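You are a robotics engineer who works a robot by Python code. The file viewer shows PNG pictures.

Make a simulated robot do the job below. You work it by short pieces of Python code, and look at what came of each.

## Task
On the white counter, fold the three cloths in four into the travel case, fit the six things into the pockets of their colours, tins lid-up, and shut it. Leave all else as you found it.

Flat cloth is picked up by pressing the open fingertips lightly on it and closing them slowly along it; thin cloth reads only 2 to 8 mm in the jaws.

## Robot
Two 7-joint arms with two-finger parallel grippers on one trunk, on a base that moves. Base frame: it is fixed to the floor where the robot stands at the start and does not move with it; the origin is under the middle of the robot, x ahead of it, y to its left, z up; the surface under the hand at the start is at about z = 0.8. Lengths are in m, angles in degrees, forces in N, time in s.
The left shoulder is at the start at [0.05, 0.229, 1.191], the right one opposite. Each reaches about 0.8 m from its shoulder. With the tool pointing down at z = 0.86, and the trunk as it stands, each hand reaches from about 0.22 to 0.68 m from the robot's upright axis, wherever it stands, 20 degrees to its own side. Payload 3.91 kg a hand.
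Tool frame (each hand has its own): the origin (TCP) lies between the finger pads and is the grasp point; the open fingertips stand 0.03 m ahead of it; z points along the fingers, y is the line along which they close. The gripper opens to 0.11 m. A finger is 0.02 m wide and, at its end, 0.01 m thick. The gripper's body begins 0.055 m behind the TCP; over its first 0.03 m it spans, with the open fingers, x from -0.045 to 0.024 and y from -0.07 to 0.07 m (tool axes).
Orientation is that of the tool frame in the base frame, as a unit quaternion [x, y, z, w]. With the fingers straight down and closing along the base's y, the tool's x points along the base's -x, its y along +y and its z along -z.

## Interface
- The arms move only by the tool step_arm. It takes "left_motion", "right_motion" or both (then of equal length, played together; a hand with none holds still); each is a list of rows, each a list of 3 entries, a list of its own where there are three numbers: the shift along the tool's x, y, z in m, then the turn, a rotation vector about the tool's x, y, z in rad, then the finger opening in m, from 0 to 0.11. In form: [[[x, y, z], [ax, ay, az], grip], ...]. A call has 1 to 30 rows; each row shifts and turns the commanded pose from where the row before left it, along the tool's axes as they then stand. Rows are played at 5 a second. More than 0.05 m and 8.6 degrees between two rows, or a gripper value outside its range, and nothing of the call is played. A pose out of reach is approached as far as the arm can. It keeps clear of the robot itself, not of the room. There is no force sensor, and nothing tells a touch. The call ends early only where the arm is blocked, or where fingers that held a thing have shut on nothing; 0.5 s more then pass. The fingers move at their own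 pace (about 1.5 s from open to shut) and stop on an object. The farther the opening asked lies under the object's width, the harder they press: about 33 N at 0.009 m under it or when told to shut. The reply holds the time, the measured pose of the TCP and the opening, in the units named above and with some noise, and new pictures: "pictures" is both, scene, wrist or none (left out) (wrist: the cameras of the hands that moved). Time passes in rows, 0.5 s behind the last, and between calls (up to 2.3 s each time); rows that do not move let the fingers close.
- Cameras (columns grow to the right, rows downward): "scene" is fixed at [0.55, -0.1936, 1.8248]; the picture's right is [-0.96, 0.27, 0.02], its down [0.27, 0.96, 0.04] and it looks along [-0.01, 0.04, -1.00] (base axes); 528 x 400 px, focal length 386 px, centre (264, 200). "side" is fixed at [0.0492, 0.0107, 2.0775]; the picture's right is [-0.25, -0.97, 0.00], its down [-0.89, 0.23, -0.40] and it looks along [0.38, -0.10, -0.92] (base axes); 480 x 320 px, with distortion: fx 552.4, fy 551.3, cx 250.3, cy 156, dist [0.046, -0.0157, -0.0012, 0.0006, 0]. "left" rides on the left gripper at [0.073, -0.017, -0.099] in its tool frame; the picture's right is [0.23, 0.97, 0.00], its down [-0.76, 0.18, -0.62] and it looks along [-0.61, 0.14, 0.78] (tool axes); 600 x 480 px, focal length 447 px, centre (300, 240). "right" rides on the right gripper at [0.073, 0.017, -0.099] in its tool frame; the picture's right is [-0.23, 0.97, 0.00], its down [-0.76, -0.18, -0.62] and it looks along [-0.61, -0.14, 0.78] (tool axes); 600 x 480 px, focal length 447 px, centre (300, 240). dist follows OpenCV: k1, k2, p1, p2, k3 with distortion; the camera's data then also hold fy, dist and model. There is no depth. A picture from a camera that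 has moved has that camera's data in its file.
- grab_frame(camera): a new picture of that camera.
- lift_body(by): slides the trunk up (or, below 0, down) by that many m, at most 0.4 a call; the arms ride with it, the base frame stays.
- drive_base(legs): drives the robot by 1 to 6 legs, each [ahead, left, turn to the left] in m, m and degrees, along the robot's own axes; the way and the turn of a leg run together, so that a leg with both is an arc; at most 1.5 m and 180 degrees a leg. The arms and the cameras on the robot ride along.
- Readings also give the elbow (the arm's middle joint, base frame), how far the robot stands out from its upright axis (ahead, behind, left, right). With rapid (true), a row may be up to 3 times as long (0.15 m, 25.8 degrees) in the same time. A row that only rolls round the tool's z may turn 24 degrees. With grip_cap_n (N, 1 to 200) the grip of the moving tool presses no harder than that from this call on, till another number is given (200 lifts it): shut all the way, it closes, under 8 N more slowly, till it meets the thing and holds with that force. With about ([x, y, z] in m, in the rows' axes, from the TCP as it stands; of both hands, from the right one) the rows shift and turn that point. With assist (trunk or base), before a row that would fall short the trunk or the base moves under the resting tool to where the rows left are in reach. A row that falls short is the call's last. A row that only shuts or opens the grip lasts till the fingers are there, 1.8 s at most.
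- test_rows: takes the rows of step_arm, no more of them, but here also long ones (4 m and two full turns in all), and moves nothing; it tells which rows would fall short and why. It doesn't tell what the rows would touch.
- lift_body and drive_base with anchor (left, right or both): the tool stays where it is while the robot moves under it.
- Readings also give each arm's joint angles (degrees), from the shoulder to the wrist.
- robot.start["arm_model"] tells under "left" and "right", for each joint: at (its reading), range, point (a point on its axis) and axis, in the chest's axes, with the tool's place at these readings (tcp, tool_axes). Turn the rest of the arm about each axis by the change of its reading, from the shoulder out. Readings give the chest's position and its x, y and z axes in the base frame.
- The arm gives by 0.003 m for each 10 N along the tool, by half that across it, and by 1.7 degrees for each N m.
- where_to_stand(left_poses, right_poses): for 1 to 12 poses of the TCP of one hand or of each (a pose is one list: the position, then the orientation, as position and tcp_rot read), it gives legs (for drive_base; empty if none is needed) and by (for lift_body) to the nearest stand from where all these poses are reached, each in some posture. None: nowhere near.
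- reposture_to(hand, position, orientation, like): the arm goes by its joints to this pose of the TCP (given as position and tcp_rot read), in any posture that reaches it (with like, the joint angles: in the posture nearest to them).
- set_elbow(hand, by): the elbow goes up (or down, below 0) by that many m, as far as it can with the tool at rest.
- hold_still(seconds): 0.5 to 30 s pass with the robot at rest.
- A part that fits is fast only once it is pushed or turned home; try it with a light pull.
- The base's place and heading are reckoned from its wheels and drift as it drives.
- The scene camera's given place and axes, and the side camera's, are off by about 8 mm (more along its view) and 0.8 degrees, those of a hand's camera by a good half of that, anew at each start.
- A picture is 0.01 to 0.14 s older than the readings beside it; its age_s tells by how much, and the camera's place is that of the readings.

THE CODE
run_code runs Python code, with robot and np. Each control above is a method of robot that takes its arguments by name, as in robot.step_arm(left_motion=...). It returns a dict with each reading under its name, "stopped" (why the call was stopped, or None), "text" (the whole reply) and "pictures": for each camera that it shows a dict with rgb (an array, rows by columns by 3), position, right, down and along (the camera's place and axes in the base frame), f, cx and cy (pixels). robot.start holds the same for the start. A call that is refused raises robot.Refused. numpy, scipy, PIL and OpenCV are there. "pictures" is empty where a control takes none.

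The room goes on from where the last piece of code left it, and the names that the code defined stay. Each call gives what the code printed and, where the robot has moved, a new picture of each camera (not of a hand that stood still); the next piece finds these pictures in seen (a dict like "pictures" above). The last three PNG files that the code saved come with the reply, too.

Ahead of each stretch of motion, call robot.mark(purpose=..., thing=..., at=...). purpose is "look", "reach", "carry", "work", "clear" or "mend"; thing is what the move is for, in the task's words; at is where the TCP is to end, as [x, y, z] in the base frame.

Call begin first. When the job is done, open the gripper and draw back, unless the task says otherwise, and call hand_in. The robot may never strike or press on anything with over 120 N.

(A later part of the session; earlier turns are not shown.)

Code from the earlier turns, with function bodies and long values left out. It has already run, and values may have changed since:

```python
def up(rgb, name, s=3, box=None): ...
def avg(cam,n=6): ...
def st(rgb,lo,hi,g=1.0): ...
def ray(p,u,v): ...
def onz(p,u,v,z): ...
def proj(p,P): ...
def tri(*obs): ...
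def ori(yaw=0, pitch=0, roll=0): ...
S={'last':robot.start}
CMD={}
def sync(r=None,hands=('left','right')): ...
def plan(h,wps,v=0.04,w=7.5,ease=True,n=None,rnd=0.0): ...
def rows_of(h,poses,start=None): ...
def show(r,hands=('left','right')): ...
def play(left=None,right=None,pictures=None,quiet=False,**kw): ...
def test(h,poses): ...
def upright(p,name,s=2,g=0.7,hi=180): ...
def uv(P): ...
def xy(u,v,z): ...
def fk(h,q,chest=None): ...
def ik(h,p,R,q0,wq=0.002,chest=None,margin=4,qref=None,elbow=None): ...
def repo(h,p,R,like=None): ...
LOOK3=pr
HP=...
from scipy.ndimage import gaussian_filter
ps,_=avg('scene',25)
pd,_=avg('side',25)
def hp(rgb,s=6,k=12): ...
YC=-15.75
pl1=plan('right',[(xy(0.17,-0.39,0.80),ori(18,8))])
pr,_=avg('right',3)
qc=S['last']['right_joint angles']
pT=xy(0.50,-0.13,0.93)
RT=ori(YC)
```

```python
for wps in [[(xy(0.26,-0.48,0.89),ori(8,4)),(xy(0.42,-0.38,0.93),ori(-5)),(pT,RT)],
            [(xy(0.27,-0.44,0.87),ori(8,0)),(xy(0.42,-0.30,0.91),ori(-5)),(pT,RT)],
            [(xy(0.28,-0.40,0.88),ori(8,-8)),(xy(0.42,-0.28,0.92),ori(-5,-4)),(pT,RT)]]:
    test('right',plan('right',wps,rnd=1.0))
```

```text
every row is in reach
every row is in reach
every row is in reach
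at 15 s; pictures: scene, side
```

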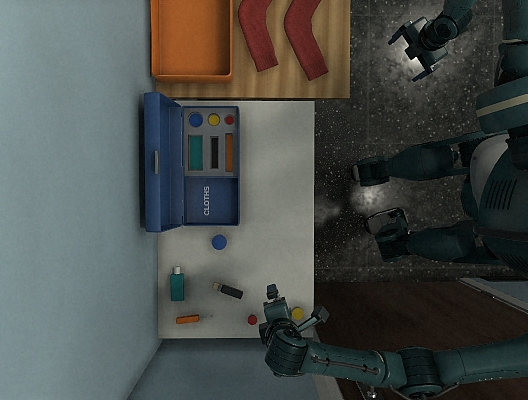

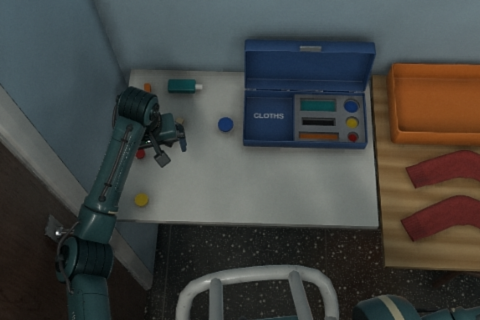

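```python
pT=xy(0.52,-0.13,0.95)
robot.mark(purpose='look',thing='the three cloths',at=pT.tolist())
r=play(right=plan('right',[(xy(0.26,-0.47,0.89),ori(8,4)),(xy(0.42,-0.36,0.94),ori(-5)),(pT,RT)],rnd=1.0))
pr,_=avg('right',8); R1=pr; upright(pr,'a.png',g=0.8,hi=180)
up(hp(pr['rgb'])[::-1,::-1].copy(),'b.png',2)
```

```text
right pos [0.4653, -0.2652, 0.95] err mm [0.1 1.1 0. ] deg [ 0.   0.1 -0.1] grip 0.11 elbow [0.2689, -0.412, 1.314] q [-56.8, 141.9, 32.0, 100.7, 114.1, -53.1, 56.5]
t 19.1 stopped None chest [-0.0001, -0.0001, 1.1907] base [-0.0039, 0.0003, -0.2]
at 19 s; pictures: scene, right, side, a.png, b.png
```

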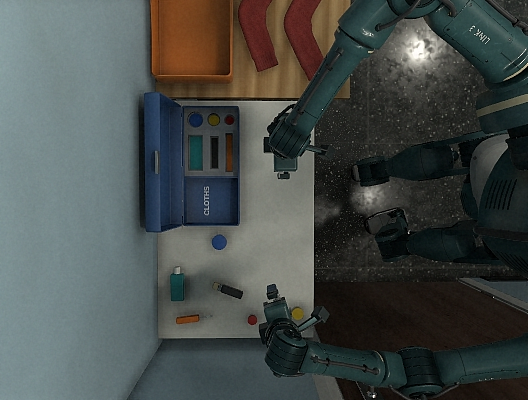

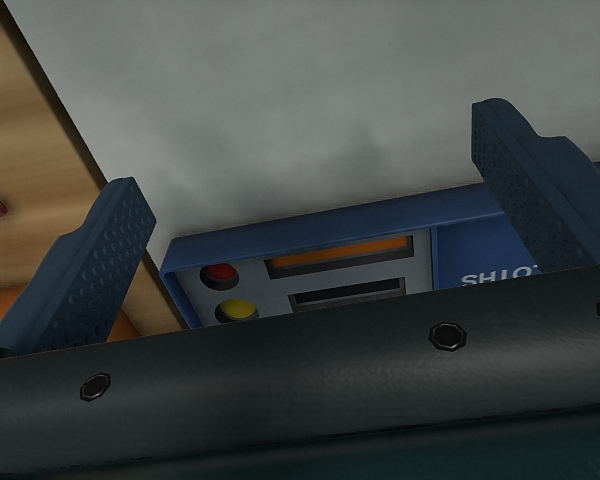

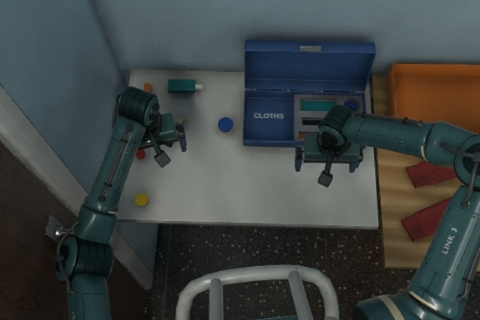

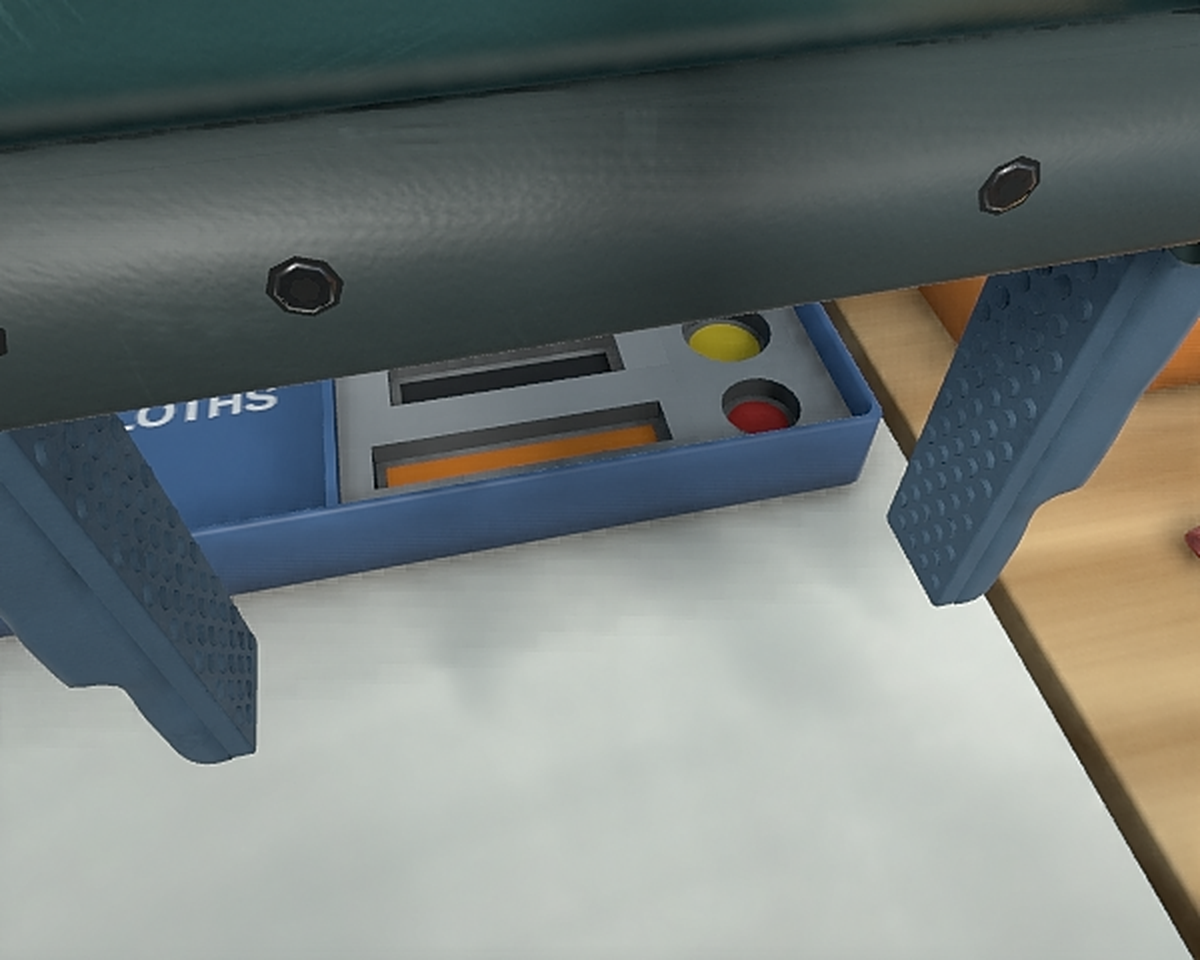

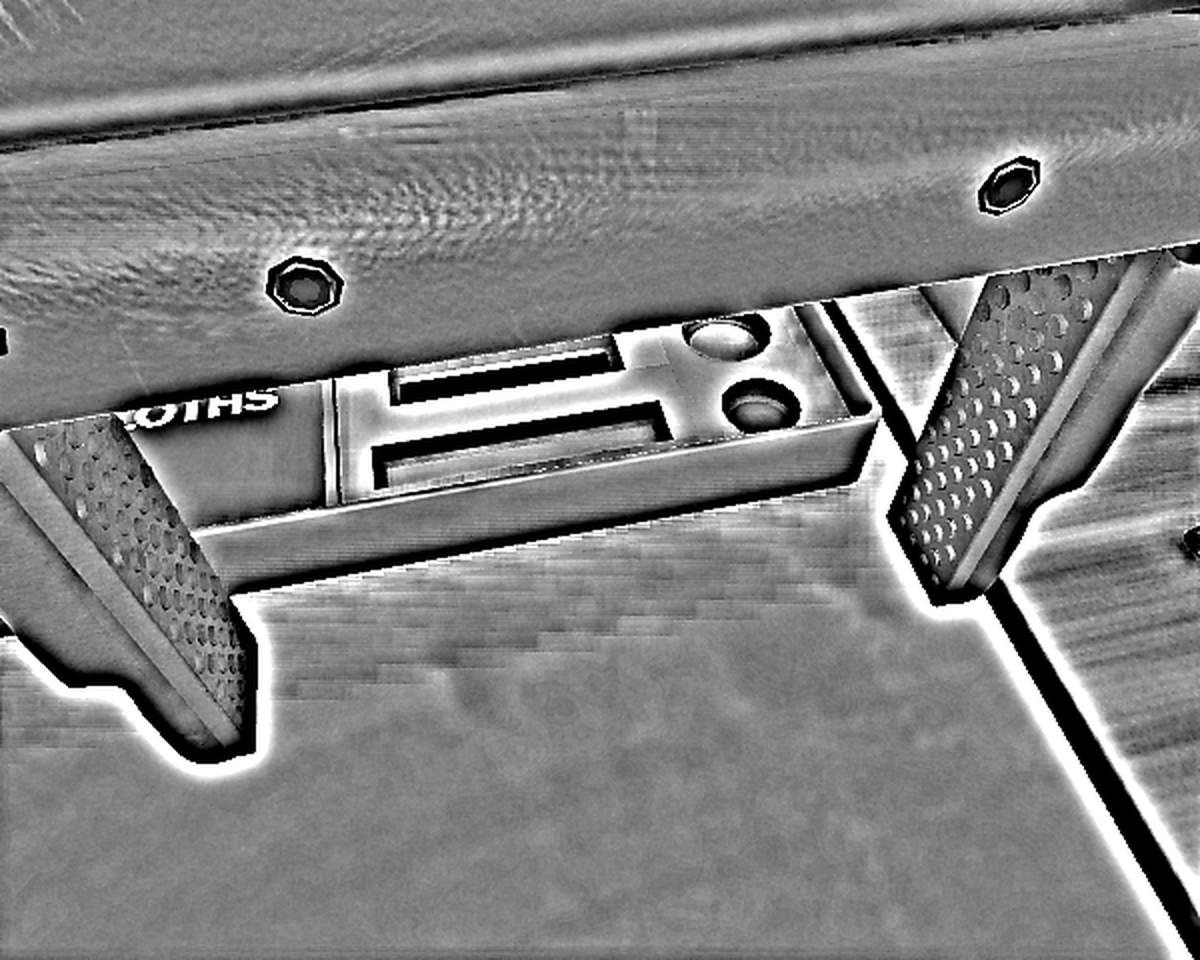

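```python
pT=xy(0.525,-0.135,0.842)
robot.mark(purpose='reach',thing='the counter where the cloths should lie',at=xy(0.525,-0.135,0.828).tolist())
r=play(right=plan('right',[(pT,RT,0.08)],v=0.03))
pr,_=avg('right',8); R2=pr; upright(pr,'a.png',g=0.8,hi=180)
```

```text
right pos [0.4662, -0.2718, 0.8709] err mm [-2.4  0.6 28.9] deg [ 0.1 -0.2 -0. ] grip 0.0829 elbow [0.2989, -0.391, 1.28] q [-66.6, 146.7, 27.1, 96.0, 112.4, -41.6, 57.0]
t 20.5 stopped None chest [-0.0001, -0.0, 1.1915] base [-0.0039, 0.0003, -0.2]
at 20 s; pictures: scene, right, side, a.png
```

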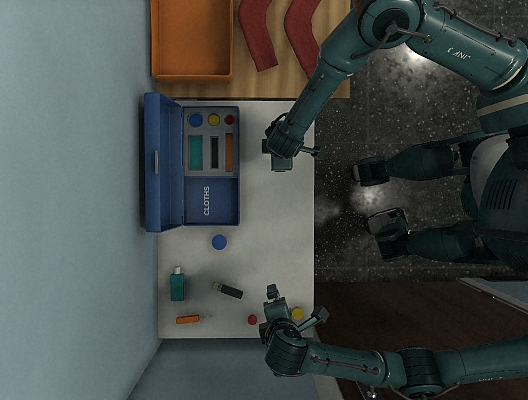

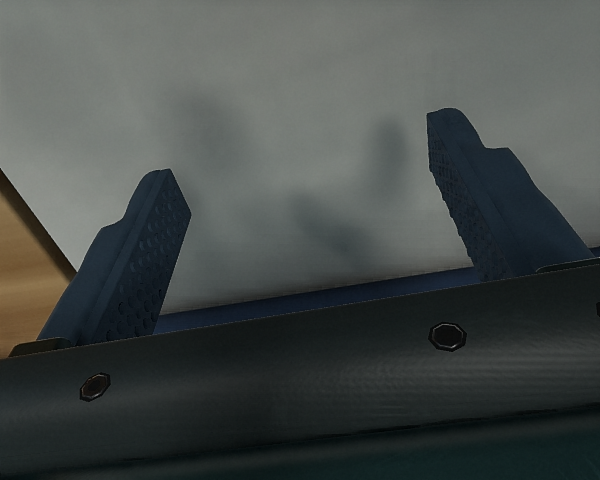

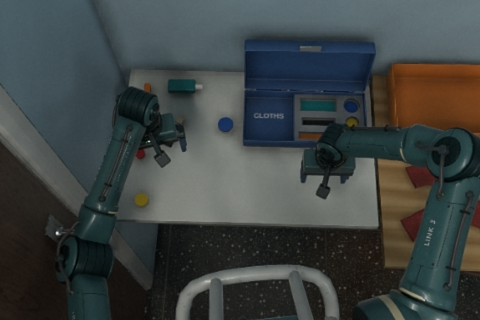

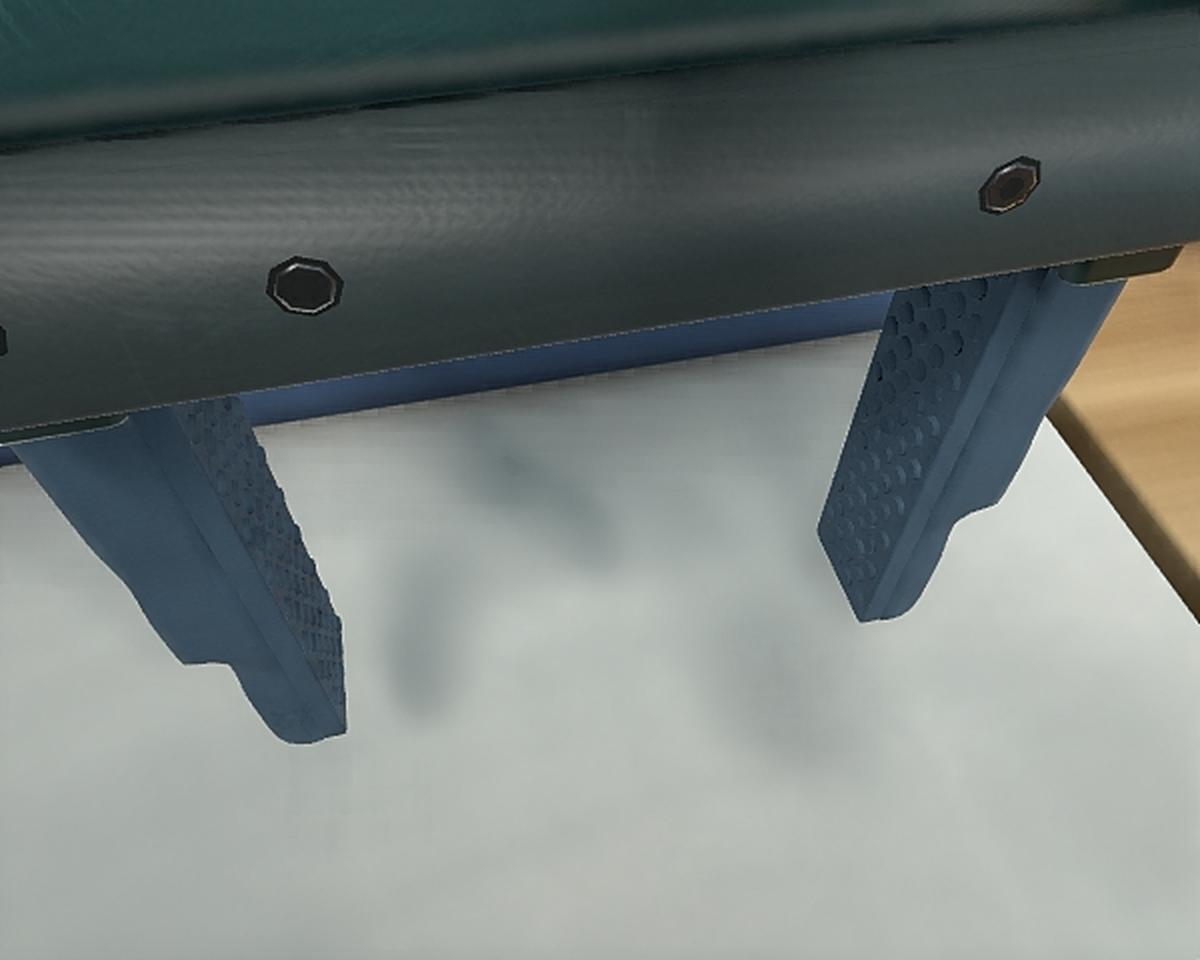

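```python
print(S['last']['text'])
sync(S['last'],['right'])
qc=np.array(S['last']['right_joint angles'])
def jpath(h,qa,qb,n=11):
    for t in np.linspace(0,1,n):
        P,Q,pp=fk(h,np.array(qa)*(1-t)+np.array(qb)*t); H=np.array([uv(P+Q@x) for x in HP]); print(uv(P),'u',H[:,0].min().round(3),H[:,0].max().round(3),'v',H[:,1].min().round(3),H[:,1].max().round(3),'zmin',H[:,2].min().round(3),'elb',uv(pp[3]),'wr',uv(pp[5]))
for q0 in ([68,55,-75,105,77,-90,64],):
    q1,e,a,pts=ik('right',xy(0.525,-0.135,0.89),RT,q0); print(q1.round(0),e,a)
    jpath('right',qc,q1)
```

```text
time_s: 20.5
left_position: [0.5786, 0.0939, 0.9954]
left_tcp_rot: [-0.001, 1.0, -0.003, 0.002]
left_gripper_width: 0.11
left_joint angles: [67.1, 6.4, -43.3, 61.5, 45.9, -111.9, 36.2]
left_elbow: [0.3411, 0.25, 1.0851]
right_position: [0.4662, -0.2718, 0.8709]
right_tcp_rot: [0.137, 0.991, -0.001, 0.002]
right_gripper_width: 0.0829
right_joint angles: [-66.6, 146.7, 27.1, 96.0, 112.4, -41.6, 57.0]
right_elbow: [0.2989, -0.391, 1.28]
right hand out of reach, approached as far as the arm can: row 5 (row 5: joint 1, 2 at its end (1 is at the shoulder); short by 0.019 m and 0.0 degrees)
right joints allow a turn about the tool's z of: [110.0, -230.0]
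trunk travel left (down, up): [-0.411, 0.092]
robot x, y, heading: [-0.0039, 0.0003, -0.2]
stands out: [0.62, 0.3, 0.32, 0.46]
chest position: [-0.0001, -0.0, 1.1915]
chest axes: [[1.0, 0.0, 0.0002], [0.0, 1.0, 0.0002], [-0.0002, -0.0002, 1.0]]
[ 65.  52. -77.  97.  74. -85.  59.] 4.23518677871059e-06 0.0008008481899266645
[ 0.5222 -0.1346  0.8706] u 0.432 0.567 v -0.204 -0.064 zmin 0.84 elb [ 0.3945 -0.2956  1.28  ] wr [ 0.5218 -0.1342  1.0606]
[ 0.56   -0.2462  0.925 ] u 0.465 0.61 v -0.316 -0.167 zmin 0.89 elb [ 0.3562 -0.3516  1.3141] wr [ 0.5404 -0.2253  1.1129]
[ 0.5586 -0.3424  0.9613] u 0.468 0.617 v -0.412 -0.259 zmin 0.925 elb [ 0.3102 -0.4034  1.3252] wr [ 0.5331 -0.3094  1.1466]
[ 0.5337 -0.4114  0.9691] u 0.453 0.6 v -0.482 -0.329 zmin 0.934 elb [ 0.2655 -0.4471  1.3127] wr [ 0.5114 -0.3767  1.1545]
[ 0.503  -0.4453  0.9501] u 0.432 0.576 v -0.519 -0.367 zmin 0.916 elb [ 0.2305 -0.4792  1.2801] wr [ 0.4884 -0.4191  1.1377]
[ 0.4803 -0.4422  0.9152] u 0.417 0.557 v -0.522 -0.368 zmin 0.884 elb [ 0.2115 -0.4974  1.2344] wr [ 0.4747 -0.4313  1.1048]
[ 0.4718 -0.4063  0.8788] u 0.411 0.551 v -0.491 -0.338 zmin 0.848 elb [ 0.212  -0.5003  1.1844] wr [ 0.4752 -0.4122  1.0687]
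[ 0.4769 -0.3467  0.8536] u 0.415 0.555 v -0.435 -0.28 zmin 0.821 elb [ 0.2316 -0.4881  1.1396] wr [ 0.4883 -0.3653  1.0423]
[ 0.4907 -0.2745  0.8467] u 0.423 0.564 v -0.363 -0.208 zmin 0.812 elb [ 0.2666 -0.4622  1.1088] wr [ 0.5068 -0.2973  1.0347]
[ 0.5079 -0.2011  0.8597] u 0.431 0.57 v -0.283 -0.133 zmin 0.826 elb [ 0.3103 -0.4254  1.098 ] wr [ 0.5216 -0.2173  1.0485]
[ 0.525 -0.135  0.89 ] u 0.435 0.57 v -0.205 -0.065 zmin 0.86 elb [ 0.3544 -0.3808  1.1102] wr [ 0.525 -0.135  1.08 ]
at 20 s; pictures: none, as the robot has not moved
```

```python
def play(left=None,right=None,pictures=None,quiet=False,**kw):
    d={k:list(v) for k,v in (('left',left),('right',right)) if v}
    N=max(len(v) for v in d.values())
    for k in d: d[k]+= [d[k][-1]]*(N-len(d[k]))
    for i in range(0,N,30):
        a={h+'_motion':rows_of(h,d[h][i:i+30]) for h in d}
        if pictures and i+30>=N: a['pictures']=pictures
        r=robot.step_arm(**a,**kw); S['last']=r
        for h in d: CMD[h]=list(d[h][min(i+30,N)-1])
        if r['stopped'] or 'out of reach' in r['text']:
            print('STOPPED',r['text']); show(r,d.keys()); sync(r,d.keys()); raise RuntimeError('short')
    if not quiet: show(r,d.keys())
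    return r
pT=xy(0.525,-0.135,0.93)
q1,e,a,pts=ik('right',pT,RT,[68,55,-75,105,77,-90,64]); print(q1.round(0),e,a)
zm=min(min((fk('right',qc*(1-t)+q1*t)[0]+fk('right',qc*(1-t)+q1*t)[1]@x)[2] for x in HP) for t in np.linspace(0,1,21)); print(zm)
assert zm>0.83
robot.mark(purpose='mend',thing='arm posture at its joint ends',at=pT.tolist())
r=repo('right',pT,RT,q1)
pr,_=avg('right',6); R3=pr
test('right',plan('right',[(xy(0.525,-0.135,0.82),RT,0.08)],v=0.03))
```

```text
[ 69.  53. -75.  99.  77. -90.  60.] 2.9719122951060766e-06 0.000952178583774183
0.8404388438172243
right pos [0.4685, -0.2725, 0.9297] err mm [-0.1 -0.1 -0.3] deg [ 0.2 -0.  -0.1] grip 0.0829 elbow [0.2378, -0.4651, 1.118] q [67.2, 53.0, -72.4, 99.0, 76.5, -91.4, 59.3]
t 25.4 stopped None chest [-0.0, -0.0, 1.1904] base [-0.0039, 0.0003, -0.2]
every row is in reach
at 25 s; pictures: scene, right, side
```

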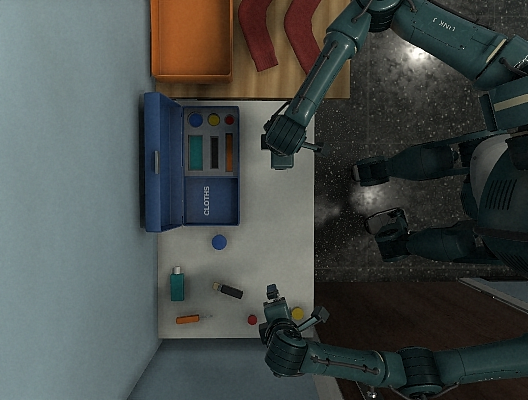

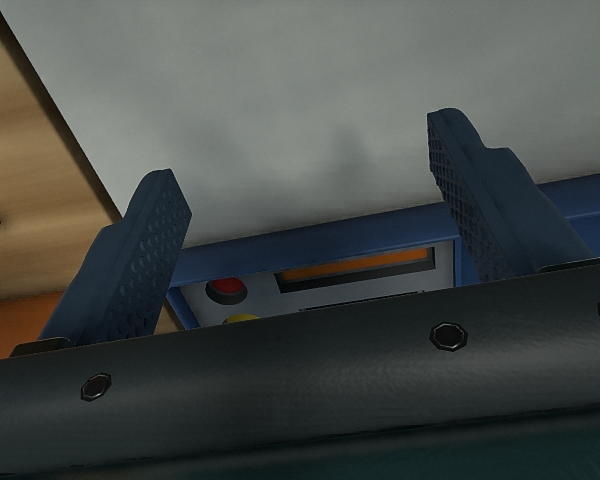

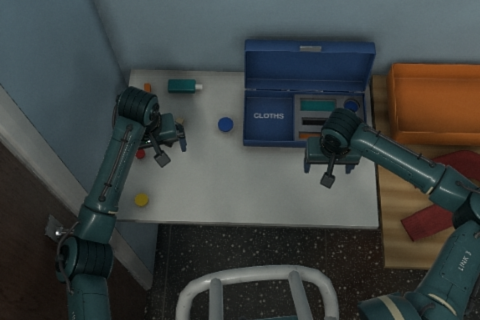

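```python
def f2(a): return (599.5-a[0]/2+0.25,479.5-a[1]/2+0.25)
for z in (0.78,0.79,0.80,0.81):
    print(z,[uv(onz(R1,*f2(a),z)).round(4) for a in [(232,596),(855,483)]],[uv(onz(R2,*f2(a),z)).round(4) for a in [(255,427),(880,330)]])
    print('   right edge',[uv(onz(R1,*f2(a),z)).round(4) for a in [(990,605),(1195,958)]],[uv(onz(R2,*f2(a),z)).round(4) for a in [(1046,418),(1198,622)]])
```

```text
0.78 [array([ 0.6337, -0.0236,  0.78  ]), array([ 0.6318, -0.2549,  0.78  ])] [array([ 0.6382, -0.0606,  0.78  ]), array([ 0.6362, -0.2514,  0.78  ])]
   right edge [array([ 0.5711, -0.2791,  0.78  ]), array([ 0.4588, -0.2794,  0.78  ])] [array([ 0.5906, -0.2823,  0.78  ]), array([ 0.5221, -0.2826,  0.78  ])]
0.79 [array([ 0.6268, -0.0268,  0.79  ]), array([ 0.6249, -0.2496,  0.79  ])] [array([ 0.6283, -0.0636,  0.79  ]), array([ 0.6264, -0.2443,  0.79  ])]
   right edge [array([ 0.5665, -0.2728,  0.79  ]), array([ 0.4584, -0.2732,  0.79  ])] [array([ 0.5832, -0.2736,  0.79  ]), array([ 0.5182, -0.2739,  0.79  ])]
0.8 [array([ 0.6198, -0.0301,  0.8   ]), array([ 0.6181, -0.2443,  0.8   ])] [array([ 0.6184, -0.0666,  0.8   ]), array([ 0.6165, -0.2372,  0.8   ])]
   right edge [array([ 0.5619, -0.2666,  0.8   ]), array([ 0.4579, -0.2669,  0.8   ])] [array([ 0.5758, -0.2649,  0.8   ]), array([ 0.5144, -0.2652,  0.8   ])]
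0.81 [array([ 0.6129, -0.0334,  0.81  ]), array([ 0.6112, -0.2389,  0.81  ])] [array([ 0.6084, -0.0696,  0.81  ]), array([ 0.6067, -0.2301,  0.81  ])]
   right edge [array([ 0.5574, -0.2604,  0.81  ]), array([ 0.4575, -0.2607,  0.81  ])] [array([ 0.5683, -0.2562,  0.81  ]), array([ 0.5106, -0.2564,  0.81  ])]
at 25 s; pictures: none, as the robot has not moved
```

```python
robot.mark(purpose='reach',thing='the counter where the cloths should lie',at=xy(0.525,-0.135,0.824).tolist())
r=play(right=plan('right',[(xy(0.525,-0.135,0.834),RT,0.083)],v=0.03))
for z in np.arange(0.831,0.812,-0.003):
    r=play(right=[(xy(0.525,-0.135,z),RT,0.083)],quiet=True)
    e=r['right_position'][2]-z; print(round(z,4),r['right_position'],round(e*1000,1))
    if e>0.0012: break
pr,_=avg('right',4); R4=pr; upright(pr,'a.png',g=0.8,hi=180)
```

```text
right pos [0.4685, -0.2721, 0.8335] err mm [-0.1  0.3 -0.5] deg [ 0.1  0.1 -0. ] grip 0.0829 elbow [0.2361, -0.452, 1.0802] q [58.1, 49.6, -75.5, 91.8, 69.3, -80.6, 57.1]
t 26.8 stopped None chest [-0.0, -0.0, 1.1904] base [-0.0039, 0.0003, -0.2]
0.831 [0.4689, -0.2721, 0.8313] 0.3
0.828 [0.4691, -0.2721, 0.8291] 1.1
0.825 [0.469, -0.2723, 0.8289] 3.9
at 28 s; pictures: scene, right, side, a.png
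```

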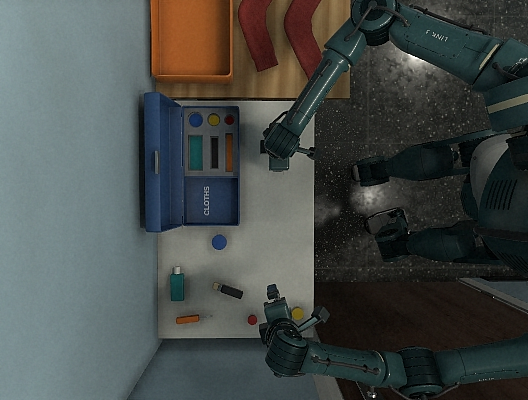

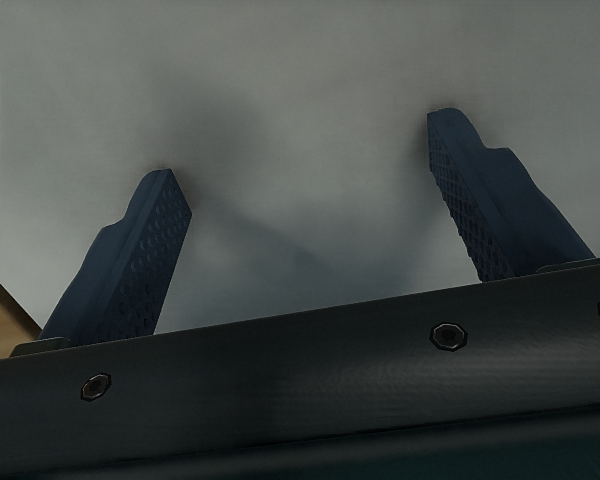

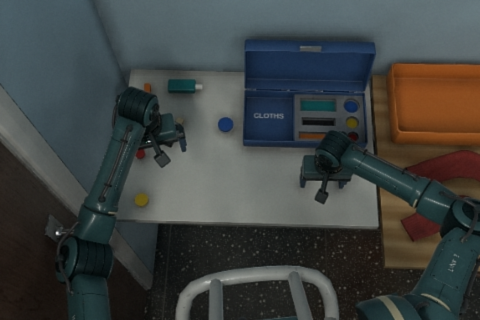

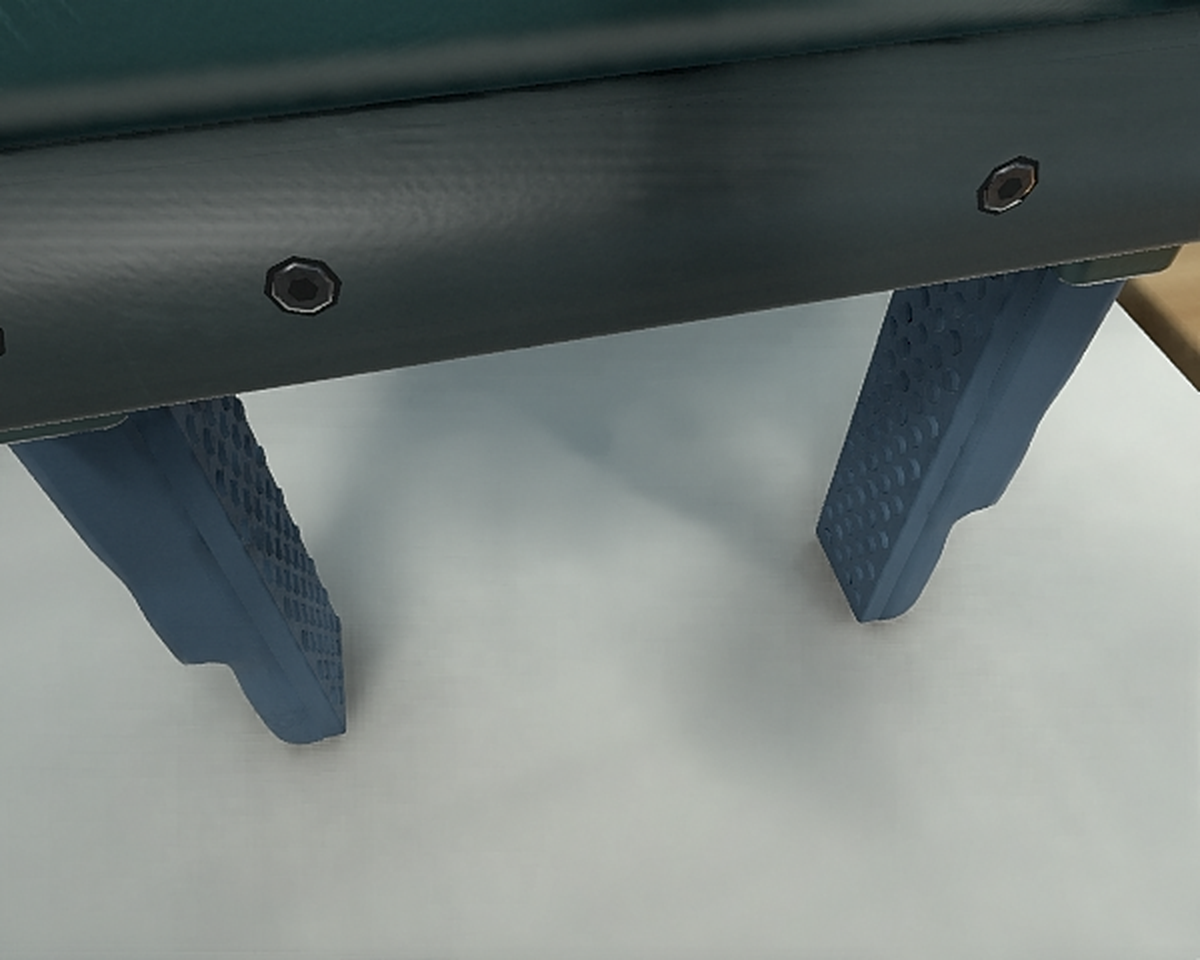

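```python
robot.mark(purpose='reach',thing='the counter where the cloths should lie',at=xy(0.525,-0.135,0.827).tolist())
p=xy(0.525,-0.135,0.827)
r=play(right=[(p,RT,g) for g in np.linspace(0.075,0.0,11)]+[(p,RT,0.0)]*2)
print(r['text'])
pr,_=avg('right',4); R5=pr; upright(pr,'a.png',g=0.8,hi=180)
```

```text
right pos [0.4693, -0.2723, 0.829] err mm [0.7 0.1 2. ] deg [ 0.1 -0.1 -0. ] grip 0.0029 elbow [0.236, -0.451, 1.0781] q [57.5, 49.3, -75.5, 91.3, 68.7, -80.0, 56.9]
t 38.0 stopped None chest [-0.0005, -0.0, 1.1903] base [-0.0039, 0.0003, -0.2]
time_s: 38.0
left_position: [0.5785, 0.0942, 0.9956]
left_tcp_rot: [-0.001, 1.0, -0.003, 0.002]
left_gripper_width: 0.11
left_joint angles: [67.2, 6.4, -43.2, 61.5, 45.9, -112.1, 36.2]
left_elbow: [0.3411, 0.2499, 1.0841]
right_position: [0.4693, -0.2723, 0.829]
right_tcp_rot: [0.137, 0.991, -0.001, 0.001]
right_gripper_width: 0.0029
right_joint angles: [57.5, 49.3, -75.5, 91.3, 68.7, -80.0, 56.9]
right_elbow: [0.236, -0.451, 1.0781]
right joints allow a turn about the tool's z of: [120.0, -230.0]
trunk travel left (down, up): [-0.411, 0.092]
robot x, y, heading: [-0.0039, 0.0003, -0.2]
stands out: [0.62, 0.3, 0.32, 0.52]
chest position: [-0.0005, -0.0, 1.1903]
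chest axes: [[1.0, 0.0, 0.0004], [0.0, 1.0, -0.0002], [-0.0004, 0.0002, 1.0]]
at 38 s; pictures: scene, right, side, a.png
```

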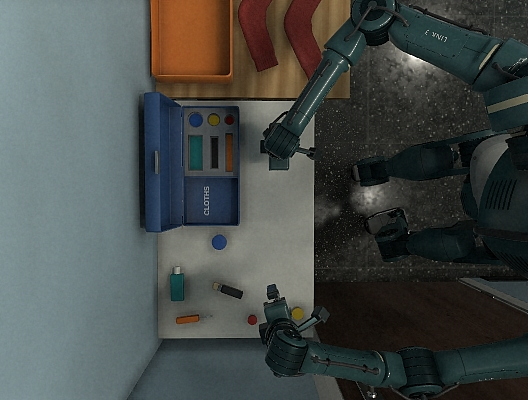

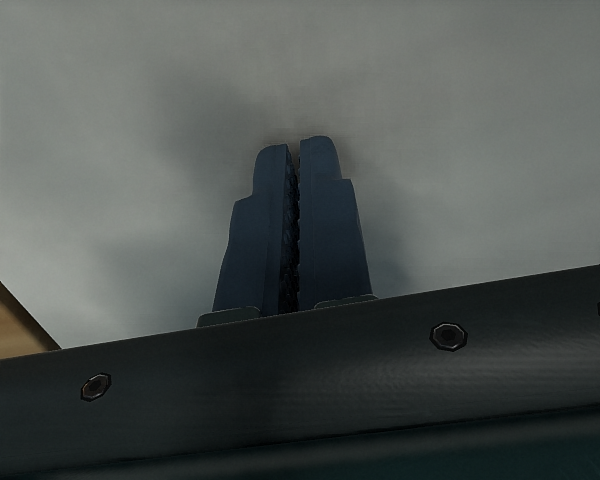

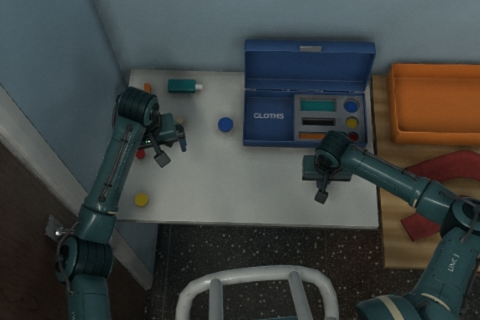

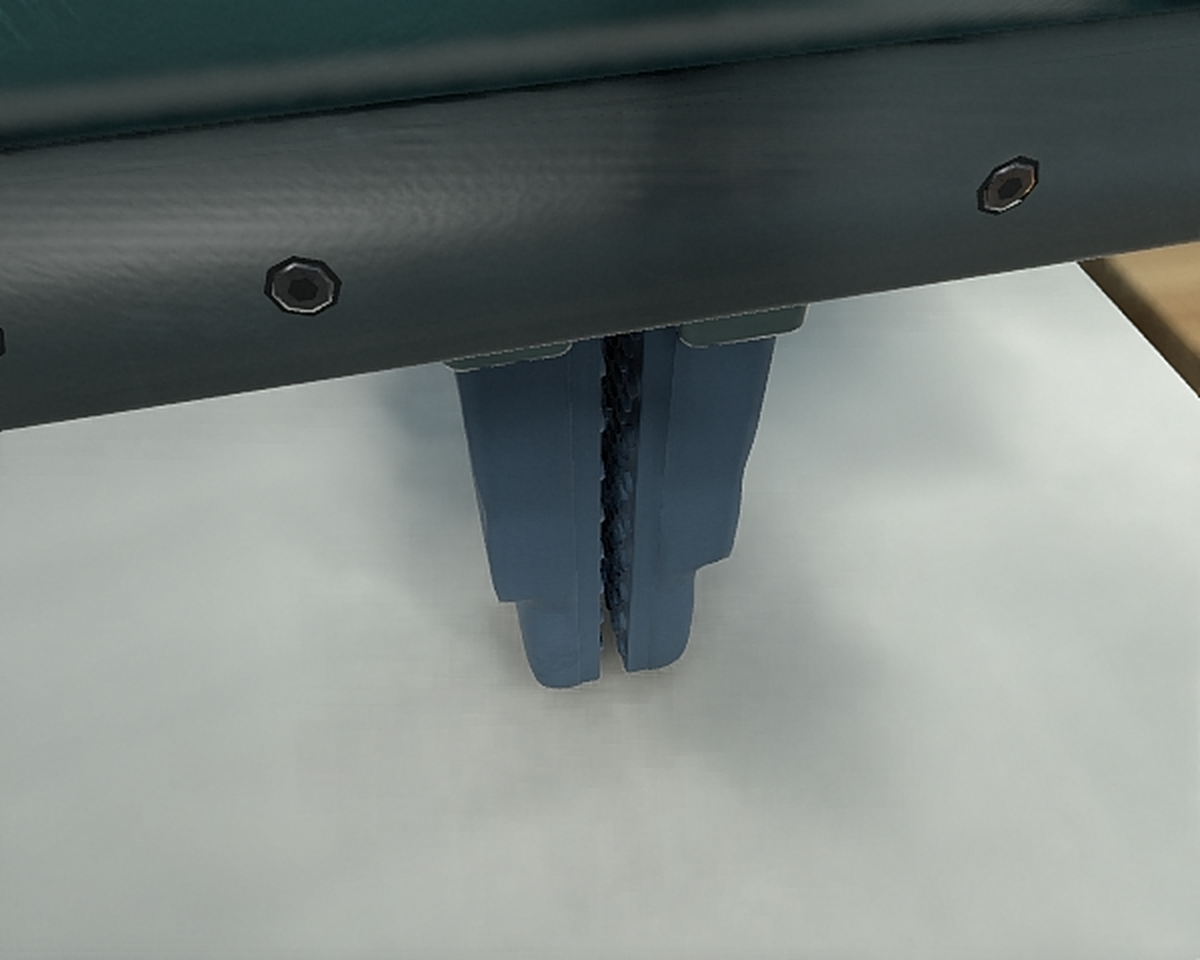

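```python
robot.mark(purpose='look',thing='whether a cloth is in the jaws',at=xy(0.525,-0.135,0.85).tolist())
r=play(right=[(xy(0.525,-0.135,z),RT,0.0) for z in (0.831,0.837,0.844,0.85)])
print(r['right_gripper_width'])
pr,_=avg('right',4); R6=pr; upright(pr,'a.png',g=0.8,hi=180)
```

```text
right pos [0.4683, -0.2727, 0.8499] err mm [-0.3 -0.3 -0.1] deg [ 0.1 -0.1 -0. ] grip 0.0029 elbow [0.2362, -0.4561, 1.089] q [60.1, 50.7, -76.0, 93.7, 70.7, -81.8, 57.8]
t 39.3 stopped None chest [-0.0, 0.0001, 1.19] base [-0.0039, 0.0003, -0.2]
0.0029
at 39 s; pictures: scene, right, side, a.png
```

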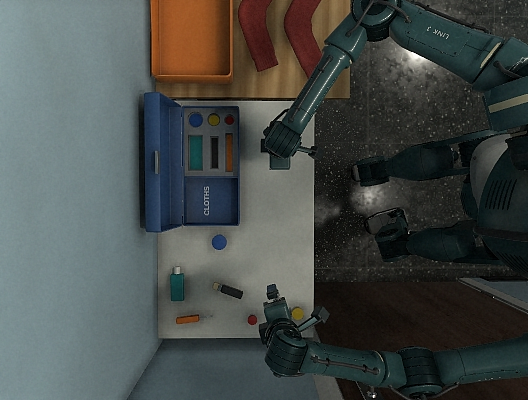

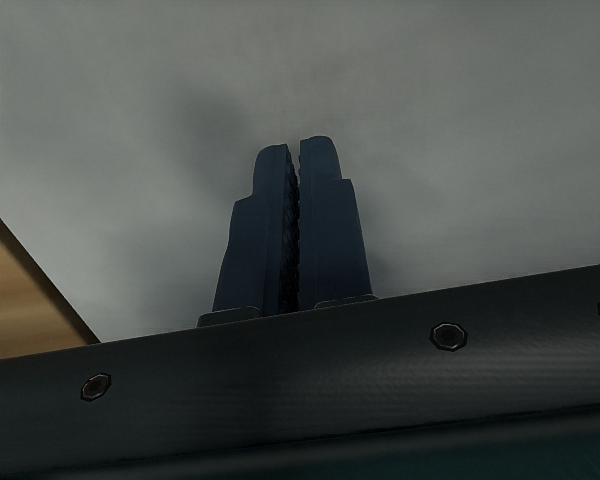

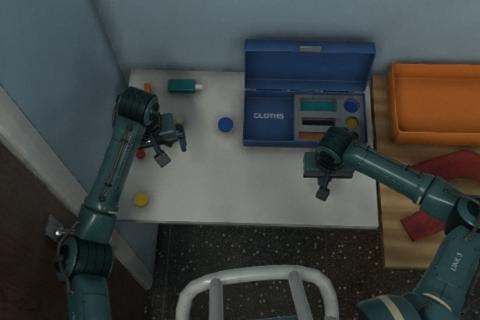

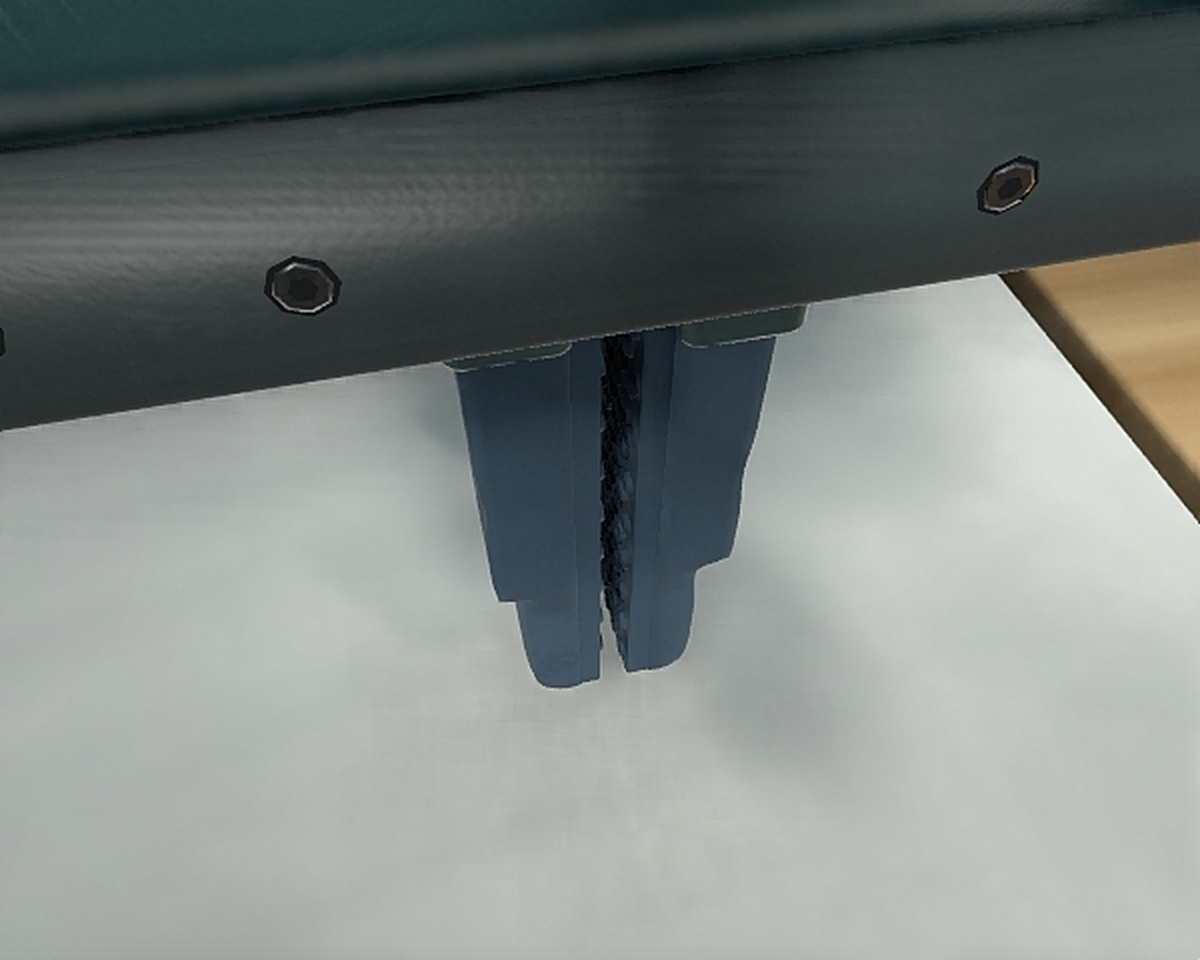

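```python
robot.mark(purpose='look',thing='what empty jaws read',at=CMD['left'][0].tolist())
pl0,_=avg('left',8); L0=pl0
r=play(left=[(CMD['left'][0],CMD['left'][1],0.0)])
print(r['left_gripper_width'],r['right_gripper_width'])
pl,_=avg('left',4); L1=pl; upright(pl,'a.png',g=0.8,hi=180)
```

```text
left pos [0.5787, 0.0941, 0.9957] err mm [0.  0.  0.3] deg [0. 0. 0.] grip 0.0 elbow [0.3411, 0.2499, 1.0841] q [67.3, 6.4, -43.2, 61.5, 46.0, -112.1, 36.2]
t 41.0 stopped None chest [-0.0, 0.0001, 1.19] base [-0.0039, 0.0003, -0.2]
0.0 0.0029
at 41 s; pictures: scene, left, side, a.png
```

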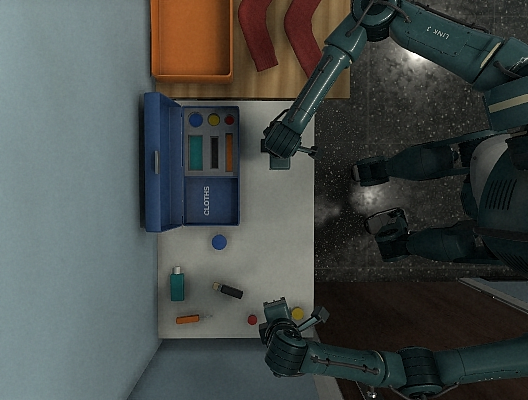

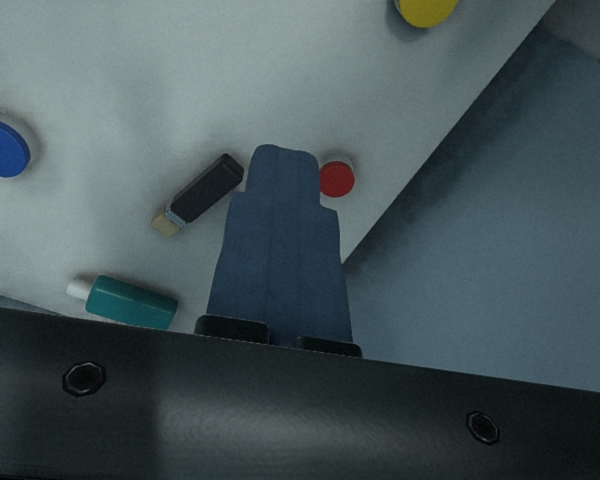

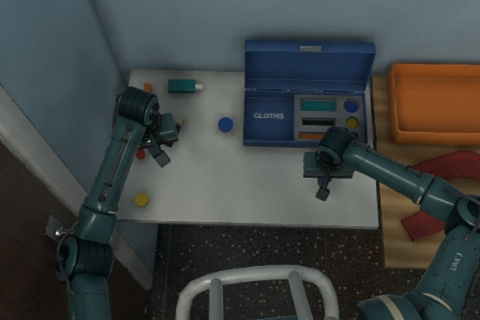

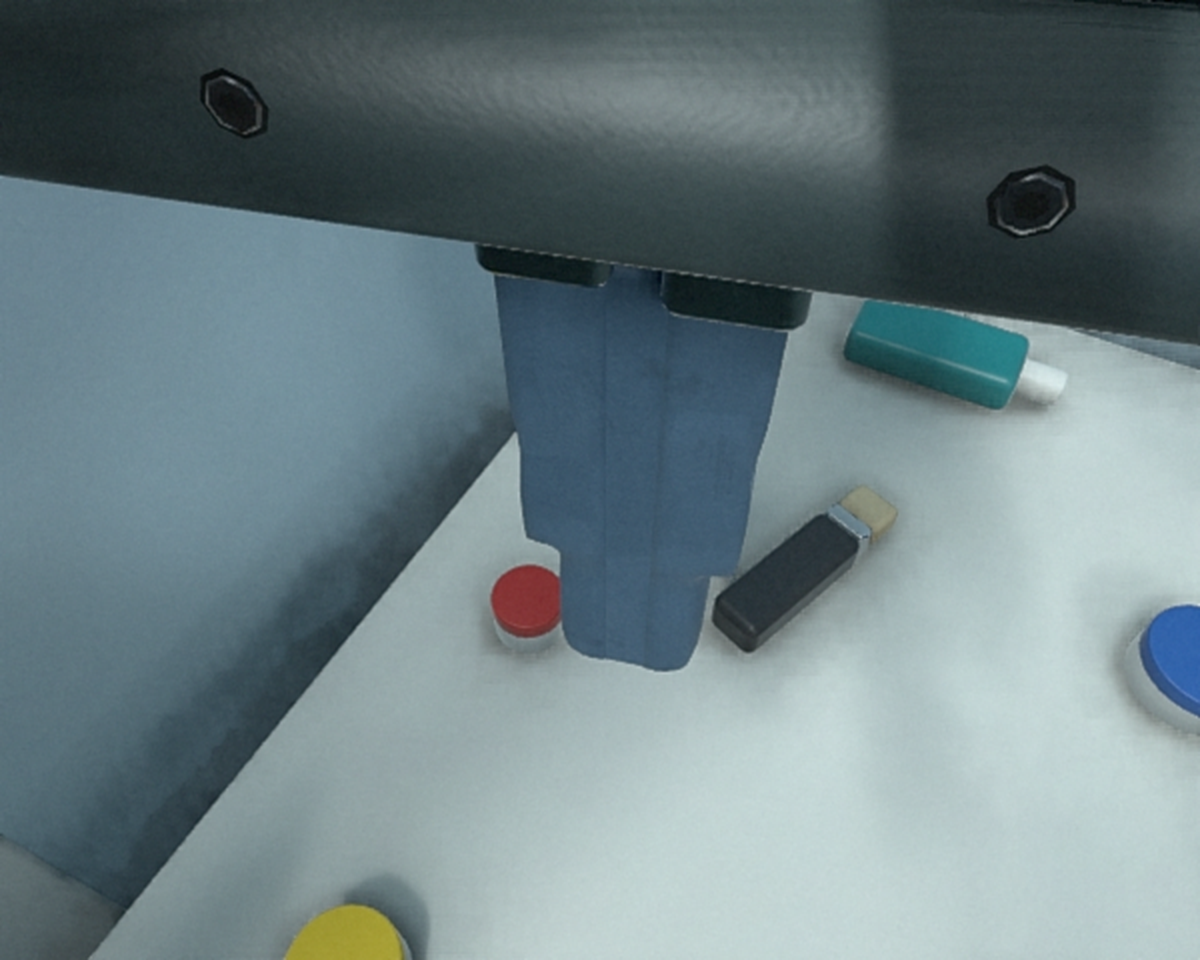

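```python
pr,_=avg('right',16); ps2,_=avg('scene',16); pd2,_=avg('side',16)
up(hp(pr['rgb'],4,25)[::-1,::-1].copy(),'a.png',2)
def dif(a,b,k=10):
    a=a/np.median(a,axis=(0,1)); b=b/np.median(b,axis=(0,1))
    return np.clip(128+k*80*(a-b),0,255).astype(np.uint8)
up(dif(ps2['rgb'],ps['rgb'],5),'b.png',4,(140,80,340,360))
c=pr['rgb']/pr['rgb'].mean(2,keepdims=True); c=c-np.median(c[:250],axis=(0,1))
up(np.clip(128+c*4000,0,255).astype(np.uint8)[::-1,::-1].copy(),'c.png',2)
```

```text
code31:9: RuntimeWarning: invalid value encountered in divide
  c=pr['rgb']/pr['rgb'].mean(2,keepdims=True); c=c-np.median(c[:250],axis=(0,1))
code31:10: RuntimeWarning: invalid value encountered in cast
  up(np.clip(128+c*4000,0,255).astype(np.uint8)[::-1,::-1].copy(),'c.png',2)
at 41 s; pictures: a.png, b.png, c.png
```

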